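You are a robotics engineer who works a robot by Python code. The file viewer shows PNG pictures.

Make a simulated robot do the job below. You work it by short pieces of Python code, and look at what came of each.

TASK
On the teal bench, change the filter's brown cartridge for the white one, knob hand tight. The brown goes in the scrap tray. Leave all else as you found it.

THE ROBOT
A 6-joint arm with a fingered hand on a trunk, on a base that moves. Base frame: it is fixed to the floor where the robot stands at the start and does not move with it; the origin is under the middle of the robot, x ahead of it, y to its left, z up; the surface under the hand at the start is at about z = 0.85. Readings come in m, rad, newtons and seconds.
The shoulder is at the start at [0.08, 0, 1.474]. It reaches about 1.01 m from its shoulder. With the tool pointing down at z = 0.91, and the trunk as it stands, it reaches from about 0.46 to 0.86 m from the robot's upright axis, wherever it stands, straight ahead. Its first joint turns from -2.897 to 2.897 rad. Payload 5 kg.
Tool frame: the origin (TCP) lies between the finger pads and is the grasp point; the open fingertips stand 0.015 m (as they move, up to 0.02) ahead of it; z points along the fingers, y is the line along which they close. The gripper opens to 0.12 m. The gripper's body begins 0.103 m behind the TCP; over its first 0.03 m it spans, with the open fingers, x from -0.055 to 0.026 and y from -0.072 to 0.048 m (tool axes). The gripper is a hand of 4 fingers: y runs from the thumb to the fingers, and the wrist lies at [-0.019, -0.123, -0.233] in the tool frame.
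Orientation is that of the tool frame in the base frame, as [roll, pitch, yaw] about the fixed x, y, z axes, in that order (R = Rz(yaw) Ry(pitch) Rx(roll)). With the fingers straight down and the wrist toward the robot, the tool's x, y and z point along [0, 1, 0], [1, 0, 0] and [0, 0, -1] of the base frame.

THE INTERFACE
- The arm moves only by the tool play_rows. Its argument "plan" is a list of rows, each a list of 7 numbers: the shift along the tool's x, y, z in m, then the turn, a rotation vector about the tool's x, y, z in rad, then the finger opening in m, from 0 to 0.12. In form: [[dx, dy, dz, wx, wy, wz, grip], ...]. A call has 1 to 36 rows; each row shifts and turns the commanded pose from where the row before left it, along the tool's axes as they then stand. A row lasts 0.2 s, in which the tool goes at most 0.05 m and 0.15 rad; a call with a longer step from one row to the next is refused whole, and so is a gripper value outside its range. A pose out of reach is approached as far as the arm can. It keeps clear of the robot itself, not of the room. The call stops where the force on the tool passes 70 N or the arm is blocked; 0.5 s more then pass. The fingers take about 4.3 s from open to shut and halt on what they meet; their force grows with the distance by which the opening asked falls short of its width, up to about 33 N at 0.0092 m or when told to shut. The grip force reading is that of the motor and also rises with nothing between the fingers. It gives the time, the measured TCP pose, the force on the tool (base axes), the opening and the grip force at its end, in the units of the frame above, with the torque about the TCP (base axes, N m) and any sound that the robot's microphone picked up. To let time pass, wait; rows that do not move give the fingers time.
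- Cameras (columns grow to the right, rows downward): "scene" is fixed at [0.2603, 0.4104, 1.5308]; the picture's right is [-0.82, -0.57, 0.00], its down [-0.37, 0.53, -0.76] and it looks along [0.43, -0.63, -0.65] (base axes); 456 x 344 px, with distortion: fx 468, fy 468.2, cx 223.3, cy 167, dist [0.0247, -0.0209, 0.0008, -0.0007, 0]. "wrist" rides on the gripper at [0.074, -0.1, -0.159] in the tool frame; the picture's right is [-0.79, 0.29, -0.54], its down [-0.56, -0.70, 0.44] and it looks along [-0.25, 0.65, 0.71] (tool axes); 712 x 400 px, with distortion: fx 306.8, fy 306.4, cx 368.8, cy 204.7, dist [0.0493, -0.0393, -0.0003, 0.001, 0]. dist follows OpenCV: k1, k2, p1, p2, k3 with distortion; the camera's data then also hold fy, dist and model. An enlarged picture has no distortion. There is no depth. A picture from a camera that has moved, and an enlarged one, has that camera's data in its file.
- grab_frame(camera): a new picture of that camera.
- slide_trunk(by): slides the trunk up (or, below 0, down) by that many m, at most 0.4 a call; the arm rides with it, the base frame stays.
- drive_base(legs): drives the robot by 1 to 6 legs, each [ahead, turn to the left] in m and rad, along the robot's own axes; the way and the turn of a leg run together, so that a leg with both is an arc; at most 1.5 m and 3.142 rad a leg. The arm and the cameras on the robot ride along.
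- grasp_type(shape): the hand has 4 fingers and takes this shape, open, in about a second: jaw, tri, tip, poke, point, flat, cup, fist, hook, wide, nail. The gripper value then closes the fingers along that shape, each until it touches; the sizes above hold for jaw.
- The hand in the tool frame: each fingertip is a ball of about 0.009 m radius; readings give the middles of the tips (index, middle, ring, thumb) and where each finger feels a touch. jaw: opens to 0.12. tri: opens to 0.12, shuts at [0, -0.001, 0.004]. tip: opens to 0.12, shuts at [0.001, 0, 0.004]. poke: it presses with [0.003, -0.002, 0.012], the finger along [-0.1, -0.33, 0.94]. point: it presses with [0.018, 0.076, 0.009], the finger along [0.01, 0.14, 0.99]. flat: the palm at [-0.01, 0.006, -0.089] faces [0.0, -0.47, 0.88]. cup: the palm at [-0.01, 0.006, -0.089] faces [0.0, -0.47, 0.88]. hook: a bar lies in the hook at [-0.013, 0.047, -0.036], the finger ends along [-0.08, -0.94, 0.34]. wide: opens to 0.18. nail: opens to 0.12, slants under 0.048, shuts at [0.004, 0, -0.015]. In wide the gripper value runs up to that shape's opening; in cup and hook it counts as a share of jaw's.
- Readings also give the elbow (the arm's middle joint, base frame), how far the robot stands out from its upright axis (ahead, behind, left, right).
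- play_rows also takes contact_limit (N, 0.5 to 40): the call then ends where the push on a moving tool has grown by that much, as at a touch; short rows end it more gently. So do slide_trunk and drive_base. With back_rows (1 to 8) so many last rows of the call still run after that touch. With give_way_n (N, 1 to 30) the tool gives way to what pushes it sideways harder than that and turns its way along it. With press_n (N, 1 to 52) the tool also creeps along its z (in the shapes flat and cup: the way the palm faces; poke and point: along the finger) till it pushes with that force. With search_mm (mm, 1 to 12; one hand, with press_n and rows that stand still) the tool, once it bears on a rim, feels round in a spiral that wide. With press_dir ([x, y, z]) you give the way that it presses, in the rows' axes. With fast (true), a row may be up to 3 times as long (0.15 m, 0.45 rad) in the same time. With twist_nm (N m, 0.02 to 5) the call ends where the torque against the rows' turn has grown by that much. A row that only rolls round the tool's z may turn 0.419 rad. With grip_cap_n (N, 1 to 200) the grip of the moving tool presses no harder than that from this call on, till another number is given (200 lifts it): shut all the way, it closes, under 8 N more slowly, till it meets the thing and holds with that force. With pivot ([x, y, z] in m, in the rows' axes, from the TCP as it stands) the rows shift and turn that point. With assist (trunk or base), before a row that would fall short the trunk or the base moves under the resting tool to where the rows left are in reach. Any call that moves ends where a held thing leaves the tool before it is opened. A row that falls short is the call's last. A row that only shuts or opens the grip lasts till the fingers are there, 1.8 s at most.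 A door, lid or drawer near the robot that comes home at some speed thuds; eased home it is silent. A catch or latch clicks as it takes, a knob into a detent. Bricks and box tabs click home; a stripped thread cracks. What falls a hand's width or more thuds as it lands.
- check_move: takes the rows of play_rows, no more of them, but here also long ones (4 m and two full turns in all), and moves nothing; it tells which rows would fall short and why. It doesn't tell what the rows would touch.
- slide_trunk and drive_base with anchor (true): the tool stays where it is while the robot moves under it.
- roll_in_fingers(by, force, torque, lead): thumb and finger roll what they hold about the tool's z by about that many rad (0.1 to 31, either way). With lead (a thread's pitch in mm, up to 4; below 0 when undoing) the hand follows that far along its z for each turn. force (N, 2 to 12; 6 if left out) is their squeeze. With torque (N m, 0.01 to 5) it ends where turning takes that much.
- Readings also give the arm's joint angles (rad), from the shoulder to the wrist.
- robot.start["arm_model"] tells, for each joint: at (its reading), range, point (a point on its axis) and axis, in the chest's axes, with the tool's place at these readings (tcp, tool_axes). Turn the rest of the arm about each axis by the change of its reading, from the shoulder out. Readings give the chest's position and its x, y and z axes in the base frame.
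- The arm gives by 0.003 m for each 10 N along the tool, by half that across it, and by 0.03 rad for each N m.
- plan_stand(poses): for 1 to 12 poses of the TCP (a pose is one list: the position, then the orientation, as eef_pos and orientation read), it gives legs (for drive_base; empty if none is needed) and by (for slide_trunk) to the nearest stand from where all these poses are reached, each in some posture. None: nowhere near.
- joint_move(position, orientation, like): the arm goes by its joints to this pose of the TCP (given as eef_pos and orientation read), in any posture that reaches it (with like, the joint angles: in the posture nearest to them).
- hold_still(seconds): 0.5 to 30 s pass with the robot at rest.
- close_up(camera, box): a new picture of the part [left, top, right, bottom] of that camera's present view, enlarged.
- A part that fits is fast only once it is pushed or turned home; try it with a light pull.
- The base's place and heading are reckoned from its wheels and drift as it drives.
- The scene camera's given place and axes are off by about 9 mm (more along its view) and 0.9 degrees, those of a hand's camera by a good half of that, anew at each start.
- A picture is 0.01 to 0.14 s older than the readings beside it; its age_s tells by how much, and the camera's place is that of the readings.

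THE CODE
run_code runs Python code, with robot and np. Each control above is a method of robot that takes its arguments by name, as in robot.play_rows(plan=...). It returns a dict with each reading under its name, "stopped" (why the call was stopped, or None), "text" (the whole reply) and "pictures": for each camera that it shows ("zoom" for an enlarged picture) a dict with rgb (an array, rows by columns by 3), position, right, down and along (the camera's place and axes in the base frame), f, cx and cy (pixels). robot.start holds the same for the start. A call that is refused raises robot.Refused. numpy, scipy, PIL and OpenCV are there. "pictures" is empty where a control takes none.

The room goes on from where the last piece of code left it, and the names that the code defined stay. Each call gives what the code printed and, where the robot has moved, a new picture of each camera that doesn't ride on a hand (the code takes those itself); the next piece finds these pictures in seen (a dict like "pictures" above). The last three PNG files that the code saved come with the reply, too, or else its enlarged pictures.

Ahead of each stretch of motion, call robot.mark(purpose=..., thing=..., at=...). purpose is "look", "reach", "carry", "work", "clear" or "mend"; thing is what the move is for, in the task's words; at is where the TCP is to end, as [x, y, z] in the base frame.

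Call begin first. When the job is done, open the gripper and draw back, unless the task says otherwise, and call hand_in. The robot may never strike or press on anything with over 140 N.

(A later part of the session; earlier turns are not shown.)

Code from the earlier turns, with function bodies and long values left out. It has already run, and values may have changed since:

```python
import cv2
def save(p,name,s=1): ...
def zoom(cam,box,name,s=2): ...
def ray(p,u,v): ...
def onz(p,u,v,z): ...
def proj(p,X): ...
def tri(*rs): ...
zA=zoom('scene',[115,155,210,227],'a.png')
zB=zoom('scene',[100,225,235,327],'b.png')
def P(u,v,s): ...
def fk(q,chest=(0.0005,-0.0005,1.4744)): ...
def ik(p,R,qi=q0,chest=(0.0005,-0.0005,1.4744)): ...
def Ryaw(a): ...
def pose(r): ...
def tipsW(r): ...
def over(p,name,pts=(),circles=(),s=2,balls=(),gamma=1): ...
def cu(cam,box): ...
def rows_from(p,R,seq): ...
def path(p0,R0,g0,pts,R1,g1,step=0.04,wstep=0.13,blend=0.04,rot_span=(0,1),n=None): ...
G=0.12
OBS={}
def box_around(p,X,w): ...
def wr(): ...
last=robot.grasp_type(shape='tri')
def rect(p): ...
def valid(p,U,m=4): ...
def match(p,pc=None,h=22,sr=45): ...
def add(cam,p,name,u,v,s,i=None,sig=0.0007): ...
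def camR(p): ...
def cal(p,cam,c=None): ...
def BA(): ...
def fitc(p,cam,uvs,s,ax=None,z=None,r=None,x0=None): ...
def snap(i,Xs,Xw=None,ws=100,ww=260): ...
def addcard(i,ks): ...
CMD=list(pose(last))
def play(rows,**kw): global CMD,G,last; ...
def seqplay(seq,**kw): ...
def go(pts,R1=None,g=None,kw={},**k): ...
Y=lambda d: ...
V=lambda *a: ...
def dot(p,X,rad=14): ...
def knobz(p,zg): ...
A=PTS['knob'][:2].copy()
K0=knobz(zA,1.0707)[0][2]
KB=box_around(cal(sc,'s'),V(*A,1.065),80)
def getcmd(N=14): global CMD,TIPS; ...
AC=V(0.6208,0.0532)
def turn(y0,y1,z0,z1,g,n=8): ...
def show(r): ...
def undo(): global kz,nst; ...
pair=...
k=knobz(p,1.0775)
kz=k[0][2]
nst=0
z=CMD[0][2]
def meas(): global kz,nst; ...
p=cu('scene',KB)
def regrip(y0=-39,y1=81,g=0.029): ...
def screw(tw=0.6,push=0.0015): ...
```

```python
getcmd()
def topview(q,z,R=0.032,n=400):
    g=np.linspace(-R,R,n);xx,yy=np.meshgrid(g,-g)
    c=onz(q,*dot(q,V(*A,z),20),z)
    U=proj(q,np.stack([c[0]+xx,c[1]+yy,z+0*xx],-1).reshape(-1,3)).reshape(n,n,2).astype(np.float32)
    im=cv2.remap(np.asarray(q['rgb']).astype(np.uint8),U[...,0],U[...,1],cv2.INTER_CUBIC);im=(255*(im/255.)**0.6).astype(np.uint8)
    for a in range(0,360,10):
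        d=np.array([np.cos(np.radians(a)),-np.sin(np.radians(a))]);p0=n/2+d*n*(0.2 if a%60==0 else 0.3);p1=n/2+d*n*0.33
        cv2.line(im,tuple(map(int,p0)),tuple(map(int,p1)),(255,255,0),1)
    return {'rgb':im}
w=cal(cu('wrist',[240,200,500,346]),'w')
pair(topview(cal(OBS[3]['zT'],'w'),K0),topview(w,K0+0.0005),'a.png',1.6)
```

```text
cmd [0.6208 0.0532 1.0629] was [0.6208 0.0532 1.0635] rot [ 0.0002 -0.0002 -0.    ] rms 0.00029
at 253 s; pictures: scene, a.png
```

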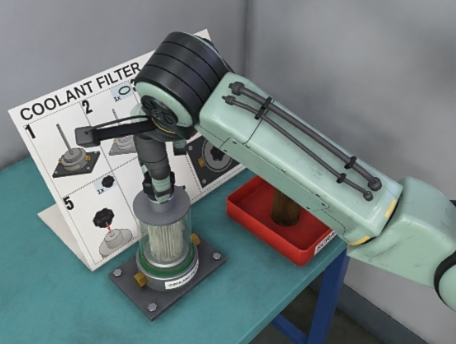

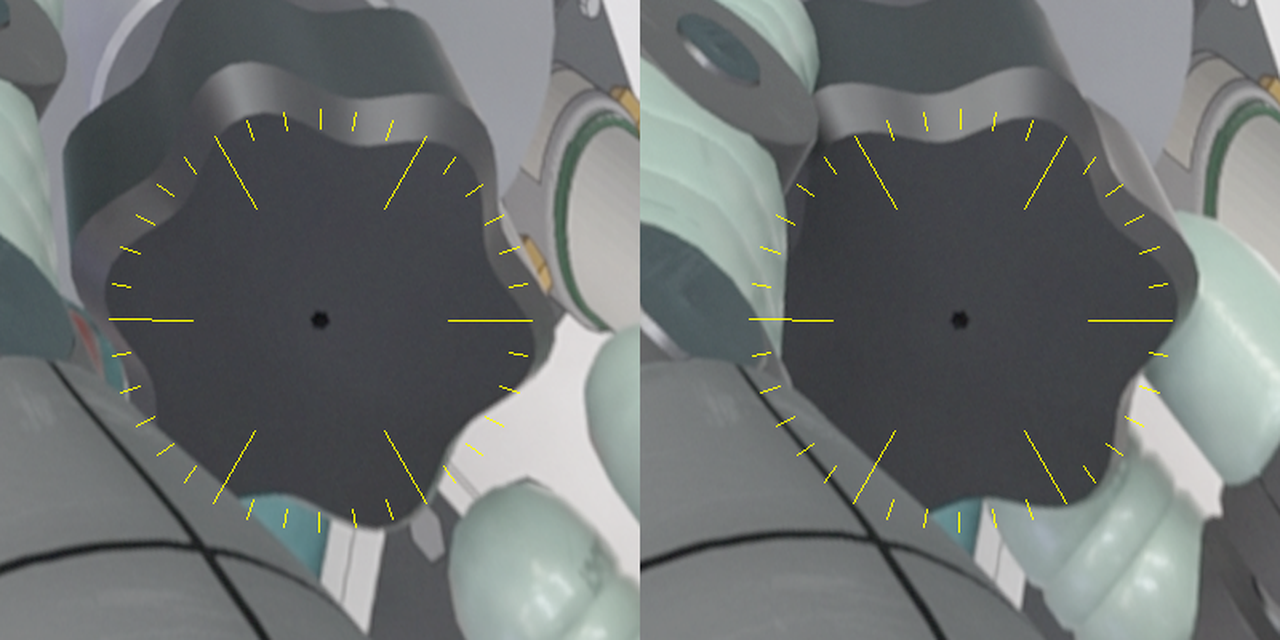

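```python
regrip(-39,93,0.02)
z=CMD[0][2]
ys=[88,76,62,48,36,26,18,12]+list(np.arange(8,-66,-3.0))
s=[(V(*AC,z-0.0006*(93-y)/120),Y(y),G) for y in ys]
c=robot.check_move(plan=rows_from(*CMD,s))['text'];print(len(s),c)
if c.startswith('every'):
    seqplay(s,twist_nm=0.8);print(last['text'])
    getcmd();print('cmd yaw',np.degrees(np.arctan2(CMD[1][1,1],CMD[1][0,1])))
    w=cal(cu('wrist',[240,200,500,346]),'w')
    pair(topview(cal(OBS[3]['zT'],'w'),K0),topview(w,K0),'a.png',1.6)
```

```text
t 258.1 stop: None p [0.6198 0.0532 1.063 ] yaw 93.0 z [0.0009 0.0016] F [-1.2, -0.3, 0.6] T [0.03, 0.03, 0.01] gap 0.0361 gf 32.6
stroke 11 rise -0.00049 total 0.00052 off 5e-05
33 every row is in reach
fingertips at the last pose, as now bent (base frame): [[0.642, 0.034, 1.059], [0.622, 0.024, 1.058], [0.588, 0.046, 1.135], [0.608, 0.081, 1.06]]
t 265.0 stop: None p [0.6233 0.0526 1.0633] yaw -63.7 z [ 0.0043 -0.0064] F [2.4, -1.1, -0.5] T [-0.02, -0.03, 0.11] gap 0.0353 gf 32.9
t: 265.0
eef_pos: [0.6233, 0.0526, 1.0633]
orientation: [3.134, -0.001, 0.459]
ft_force: [2.4, -1.1, -0.5]
wrist_torque: [-0.02, -0.03, 0.11]
finger_gap: 0.0353
grasp_force: 32.9
shape: tri
fingertips: [[0.0119, 0.0271, 0.0038], [-0.0116, 0.0278, 0.005], [-0.0331, -0.0047, -0.0776], [-0.0006, -0.0296, 0.002]]
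touch: [[0.0103, 0.021, 0.004], [-0.01, 0.0223, 0.0051], -, [-0.0008, -0.0236, 0.0025]]
joint angles: [-0.321, 0.335, 0.0, 1.688, -0.672, -1.845, 1.185]
elbow: [0.2425, 0.056, 1.181]
joints allow a turn about the tool's z of: [0.349, -2.793]
trunk travel left (down, up): [-0.833, 0.007]
robot x, y, heading: [-0.0027, -0.0013, 0.001]
stands out: [0.671, 0.296, 0.338, 0.338]
chest position: [0.0005, 0.0002, 1.5543]
chest axes: [[1.0, 0.0, -0.0009], [0.0, 1.0, 0.0], [0.0009, 0.0, 1.0]]
cmd [0.6208 0.0531 1.0633] was [0.6208 0.0532 1.0629] rot [-0.0002 -0.0001 -0.0001] rms 0.00027
cmd yaw -64.00438233772822
at 265 s; pictures: scene, a.png
```

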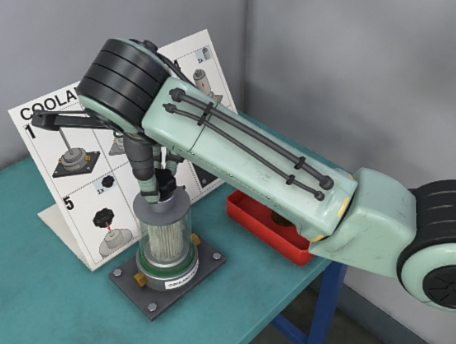

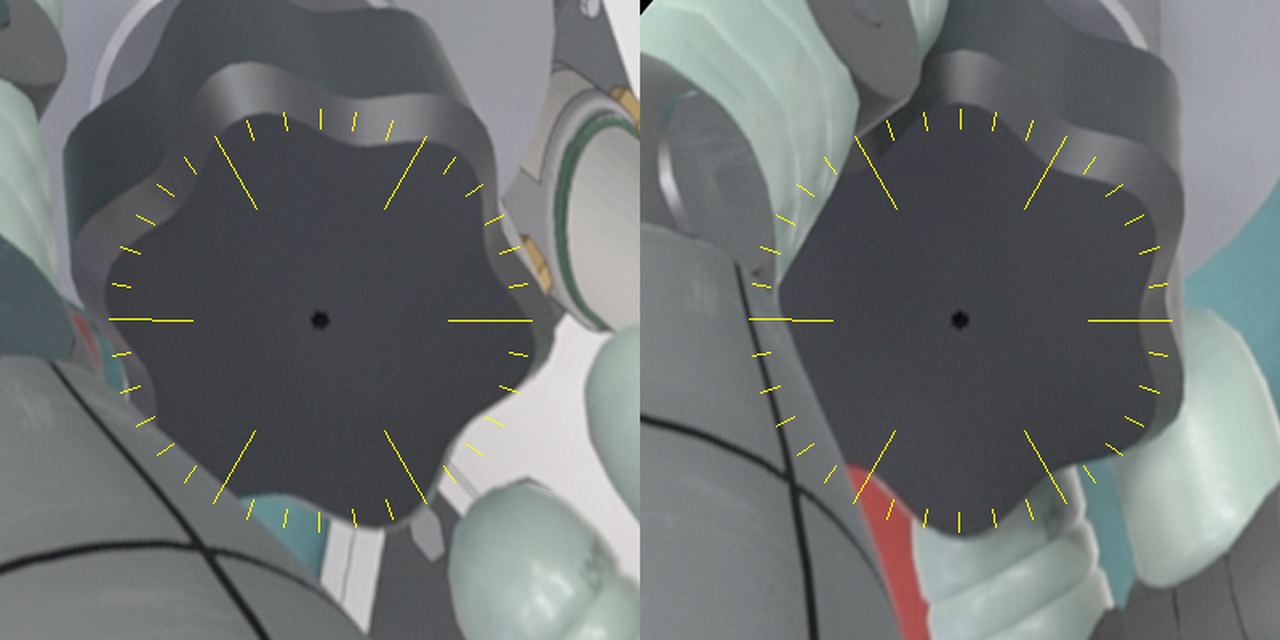

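```python
regrip(-64,59,0.02)
z=CMD[0][2]
ys=list(np.arange(56,13,-3.0))
s=[(V(*AC,z-0.0005*(59-y)/120),Y(y),G) for y in ys]
seqplay(s,twist_nm=0.7);print(last['text'])
getcmd();print('cmd yaw',np.degrees(np.arctan2(CMD[1][1,1],CMD[1][0,1])))
meas()
w=cal(cu('wrist',[240,200,500,346]),'w')
pair(topview(cal(OBS[3]['zT'],'w'),K0),topview(w,K0),'b.png',1.6)
```

```text
t 269.8 stop: None p [0.6202 0.0545 1.0624] yaw 58.7 z [0.0041 0.0029] F [0.1, -0.1, 0.2] T [-0.04, 0.05, -0.02] gap 0.0353 gf 33.2
stroke 12 rise -0.00065 total -0.00014 off 4e-05
t 274.0 stop: None p [0.6222 0.0536 1.0623] yaw 14.7 z [0.0064 0.0017] F [0.7, 1.6, -0.8] T [0.04, 0.03, 0.48] gap 0.0335 gf 33.3
t: 274.0
eef_pos: [0.6222, 0.0536, 1.0623]
orientation: [3.135, 0.0, 1.828]
ft_force: [0.7, 1.6, -0.8]
wrist_torque: [0.04, 0.03, 0.48]
finger_gap: 0.0335
grasp_force: 33.3
shape: tri
fingertips: [[0.0109, 0.0261, 0.0049], [-0.0112, 0.0282, 0.005], [-0.0333, -0.0041, -0.0783], [-0.0022, -0.0308, 0.003]]
touch: [[0.0096, 0.0215, 0.0049], [-0.0095, 0.0218, 0.0048], -, [-0.0027, -0.025, 0.0028]]
joint angles: [-0.007, 0.182, 0.0, 1.909, 0.152, -1.457, -0.218]
elbow: [0.1931, 0.0018, 1.1613]
joints allow a turn about the tool's z of: [1.571, -1.571]
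trunk travel left (down, up): [-0.833, 0.007]
robot x, y, heading: [-0.0027, -0.0013, 0.001]
stands out: [0.697, 0.296, 0.338, 0.338]
chest position: [0.0006, 0.0016, 1.5525]
chest axes: [[1.0, 0.0, -0.0004], [0.0, 1.0, -0.0005], [0.0004, 0.0005, 1.0]]
cmd [0.6208 0.0532 1.0633] was [0.6208 0.0532 1.063 ] rot [ 0.0001 -0.0002  0.0002] rms 0.00028
cmd yaw 14.014093079705248
stroke 13 rise -0.00012 total -0.00025 off 5e-05
at 274 s; pictures: scene, a.png, b.png
```

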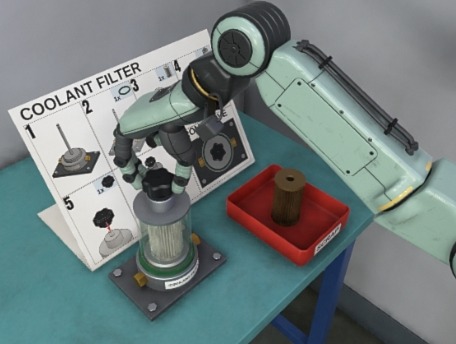

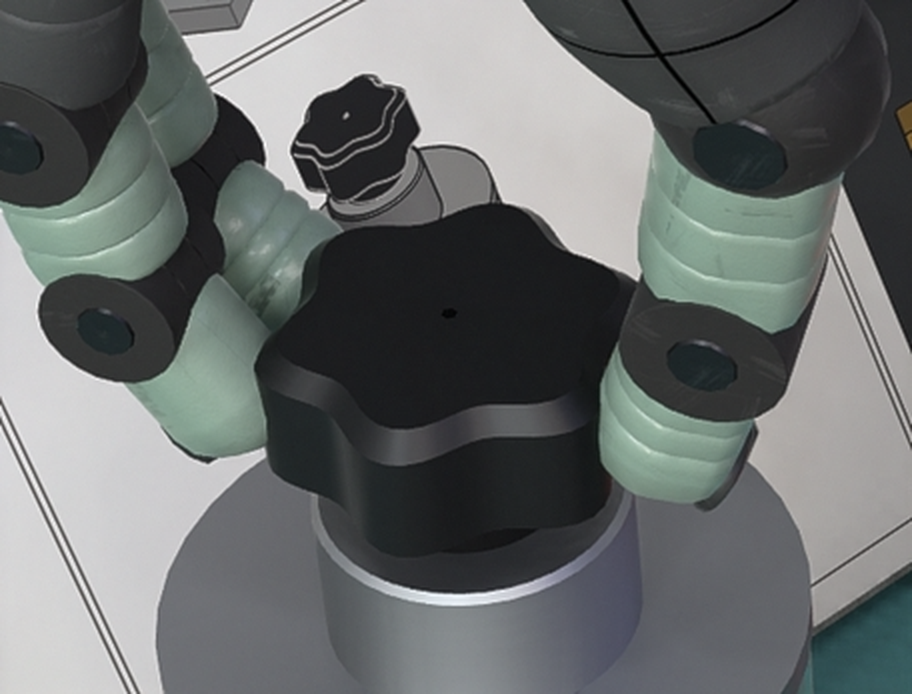

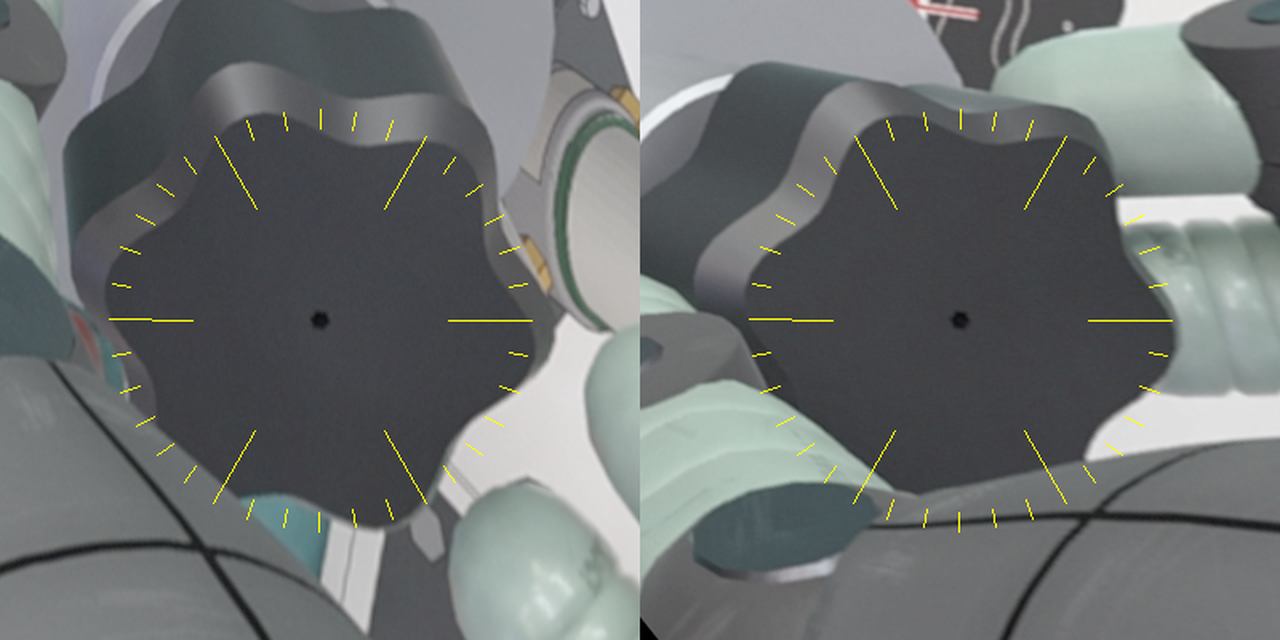

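```python
z=CMD[0][2]
s=[(V(*AC,z),Y(y),G) for y in np.arange(12,-3,-2.0)]
seqplay(s,twist_nm=0.45);print(last['text'])
getcmd();print('cmd yaw',np.degrees(np.arctan2(CMD[1][1,1],CMD[1][0,1])))
meas()
w2=cal(cu('wrist',[240,200,500,346]),'w')
pair(topview(w,K0),topview(w2,K0),'b.png',1.6)
```

```text
t 275.9 stop: None p [0.6222 0.0541 1.0622] yaw -0.7 z [0.0036 0.004 ] F [0.3, 3.5, 0.7] T [0.04, -0.05, 0.68] gap 0.033 gf 32.8
t: 275.9
eef_pos: [0.6222, 0.0541, 1.0622]
orientation: [3.138, -0.004, 1.559]
ft_force: [0.3, 3.5, 0.7]
wrist_torque: [0.04, -0.05, 0.68]
finger_gap: 0.033
grasp_force: 32.8
shape: tri
fingertips: [[0.012, 0.0246, 0.0058], [-0.0123, 0.028, 0.0053], [-0.0333, -0.0041, -0.0783], [-0.0009, -0.0301, 0.0027]]
touch: [[0.0099, 0.0196, 0.0049], [-0.01, 0.0219, 0.0051], -, [-0.0006, -0.023, 0.0021]]
joint angles: [-0.084, 0.164, 0.0, 1.932, -0.054, -1.449, 0.084]
elbow: [0.1847, 0.0079, 1.1596]
joints allow a turn about the tool's z of: [1.396, -1.745]
trunk travel left (down, up): [-0.833, 0.007]
robot x, y, heading: [-0.0027, -0.0013, 0.001]
stands out: [0.693, 0.296, 0.338, 0.338]
chest position: [0.0004, 0.0018, 1.5525]
chest axes: [[1.0, 0.0, -0.0003], [0.0, 1.0, -0.0006], [0.0003, 0.0006, 1.0]]
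cmd [0.6209 0.0533 1.0633] was [0.6208 0.0532 1.0633] rot [-0.0001  0.0003 -0.    ] rms 0.00028
cmd yaw -2.001124546725539
stroke 14 rise -2e-05 total -0.00027 off 5e-05
at 276 s; pictures: scene, a.png, b.png
```

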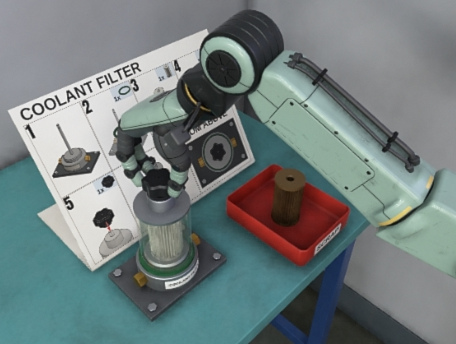

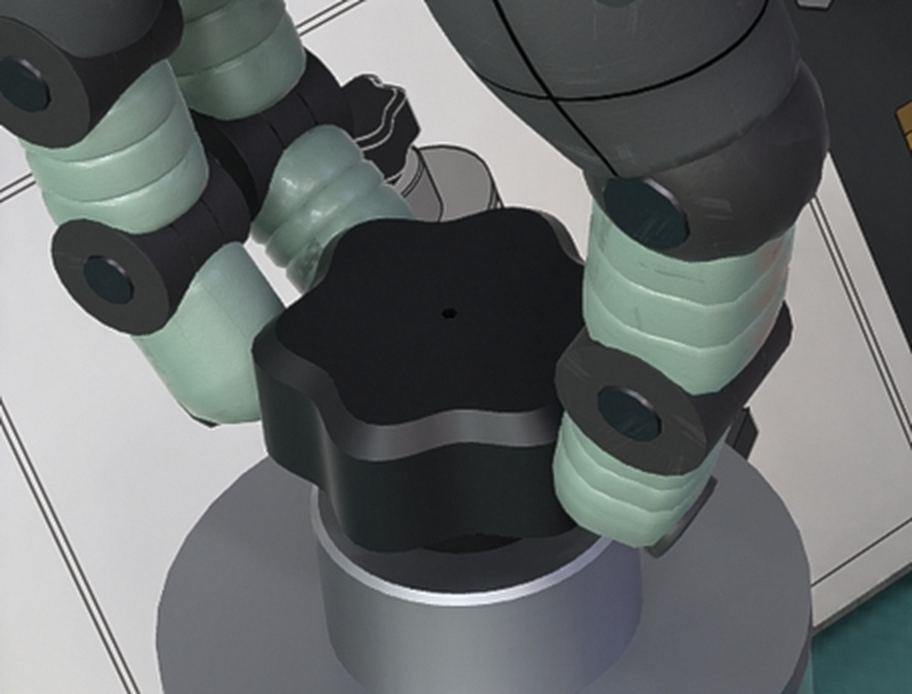

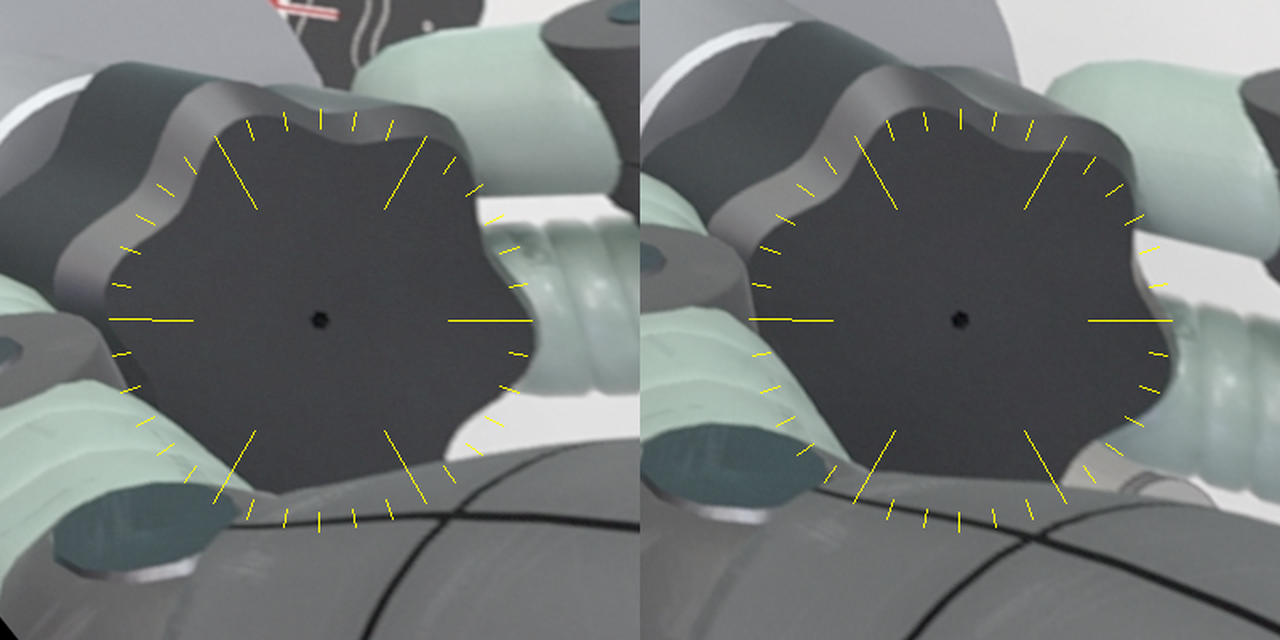

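```python
s=[(V(*AC,z),Y(y),G) for y in (-5,-8,-11,-14)]
seqplay(s,twist_nm=0.35);print(last['text'])
getcmd();print('cmd yaw',np.degrees(np.arctan2(CMD[1][1,1],CMD[1][0,1])))
meas()
w3=cal(cu('wrist',[240,200,500,346]),'w')
pair(topview(w2,K0),topview(w3,K0),'b.png',1.6)
```

```text
t 277.1 stop: None p [0.6213 0.0553 1.0636] yaw -12.5 z [0.0039 0.0012] F [2.2, 3.5, 0.6] T [0.01, -0.03, 0.83] gap 0.0323 gf 33.0
t: 277.1
eef_pos: [0.6213, 0.0553, 1.0636]
orientation: [3.138, -0.002, 1.352]
ft_force: [2.2, 3.5, 0.6]
wrist_torque: [0.01, -0.03, 0.83]
finger_gap: 0.0323
grasp_force: 33.0
shape: tri
fingertips: [[0.0131, 0.0254, 0.0054], [-0.0123, 0.028, 0.0053], [-0.0333, -0.0041, -0.0783], [-0.0028, -0.0297, 0.0031]]
touch: [[0.0098, 0.0203, 0.0042], [-0.0103, 0.0219, 0.0049], -, [-0.0021, -0.0234, 0.0037]]
joint angles: [-0.148, 0.169, 0.0, 1.927, -0.218, -1.482, 0.319]
elbow: [0.1866, 0.0151, 1.1598]
joints allow a turn about the tool's z of: [1.222, -1.92]
trunk travel left (down, up): [-0.833, 0.007]
robot x, y, heading: [-0.0027, -0.0013, 0.001]
stands out: [0.692, 0.296, 0.338, 0.338]
chest position: [0.0008, 0.0011, 1.5539]
chest axes: [[1.0, 0.0001, -0.0006], [-0.0001, 1.0, -0.0008], [0.0006, 0.0008, 1.0]]
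cmd [0.6207 0.0532 1.0634] was [0.6208 0.0532 1.0633] rot [ 0.0002  0.     -0.0002] rms 0.00026
cmd yaw -14.009587950448934
stroke 15 rise -5e-05 total -0.00032 off 4e-05
at 277 s; pictures: scene, a.png, b.png
```

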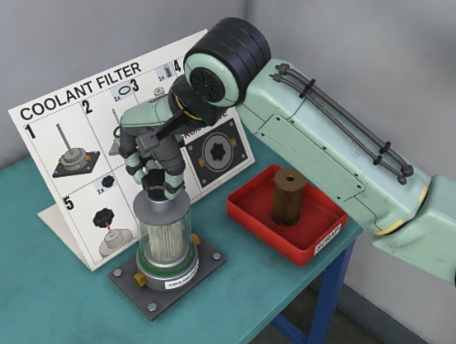

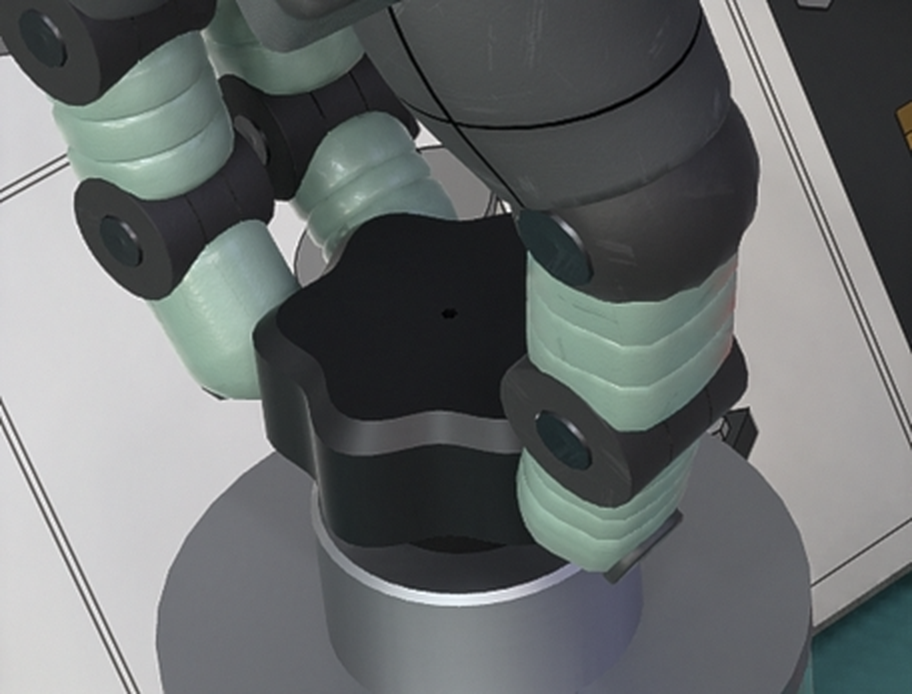

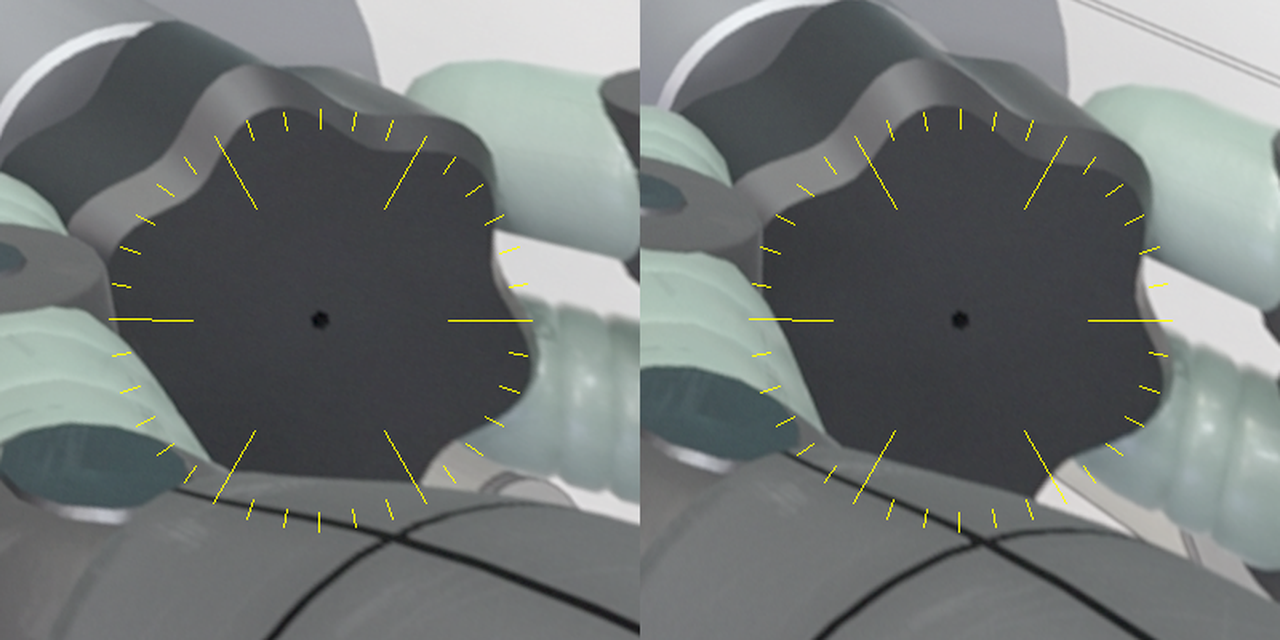

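```python
END=V(0.55,-0.08,1.17)
robot.mark(purpose='clear',thing='filter knob',at=list(END))
seqplay([(CMD[0],CMD[1],0.066)])
go([[*AC,1.13],END],Y(0),0.09,step=0.03)
zF1=cu('scene',[90,150,360,344]);save(zF1,'a.png',2)
pair(zB,cu('scene',[100,225,235,327]),'b.png',1.5);pair(zA,cu('scene',[115,155,210,227]),'c.png',1.5)
```

```text
t 279.4 stop: None p [0.6212 0.0554 1.0633] yaw -11.3 z [0.0061 0.0018] F [0.17, -0.04, 0.5] T [-0.02, 0.0, 0.0] gap 0.0652 gf 0.1
t 281.9 stop: None p [ 0.5486 -0.0785  1.1698] yaw -0.1 z [ 0.0056 -0.001 ] F [0.0, 0.4, 0.0] T [-0.04, 0.01, -0.02] gap 0.0898 gf 0.1
at 282 s; pictures: scene, a.png, b.png, c.png
```

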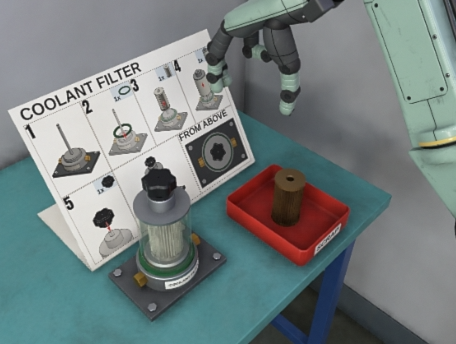

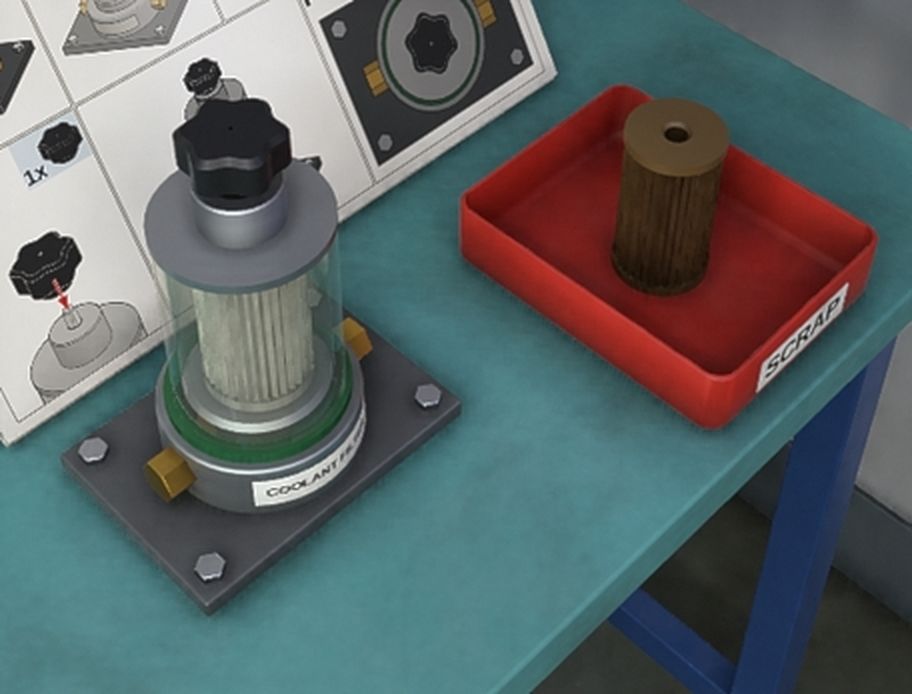

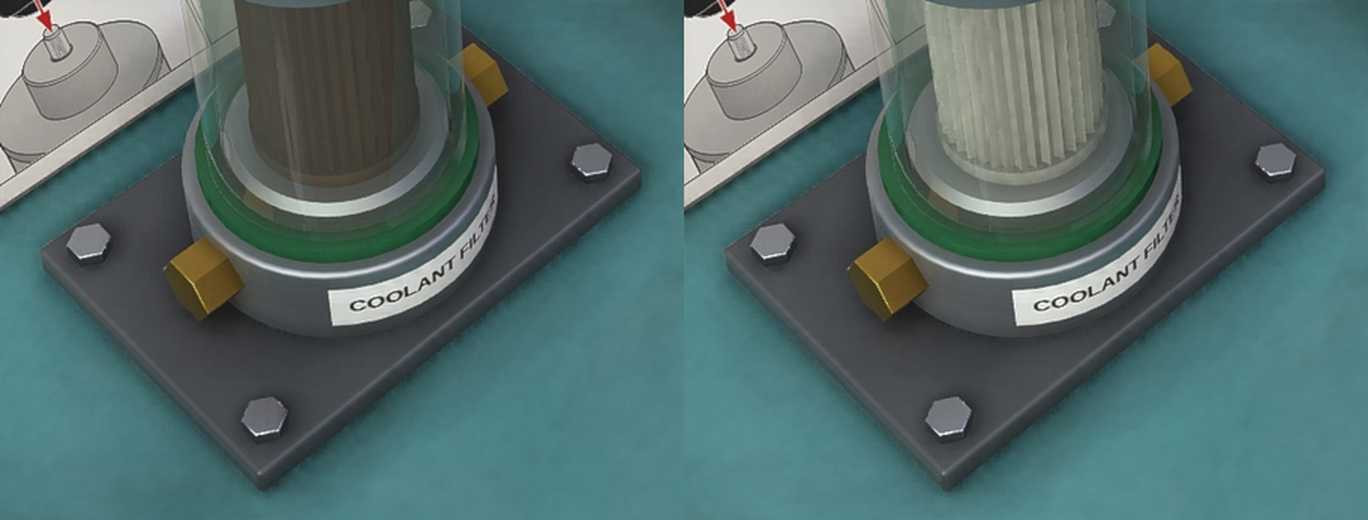

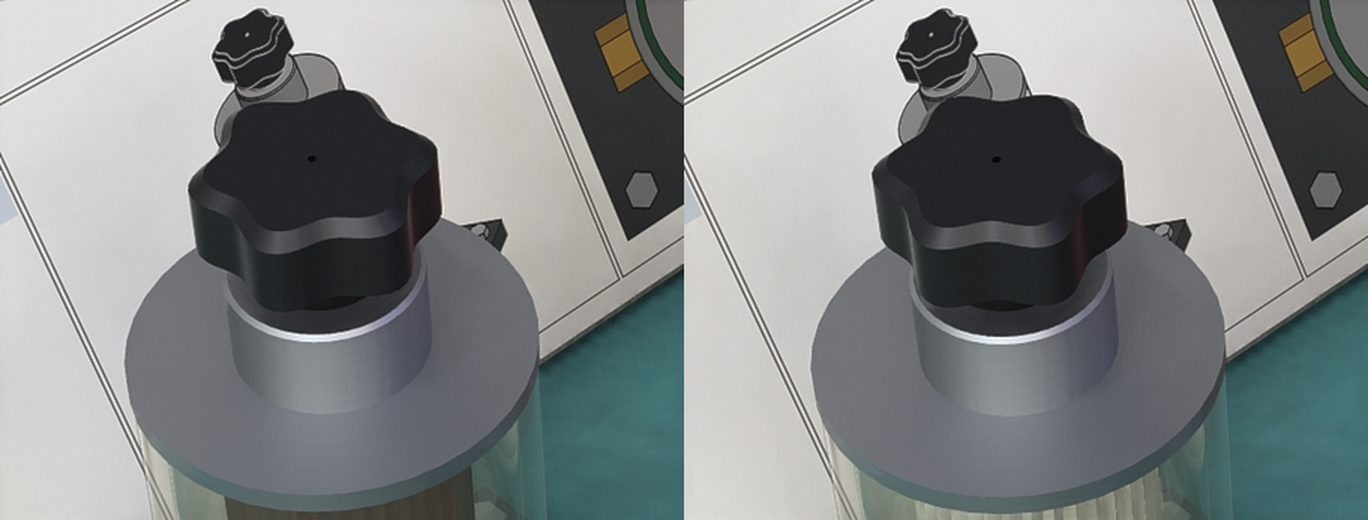

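Request:
hand_in()

```text
Handed in.
```

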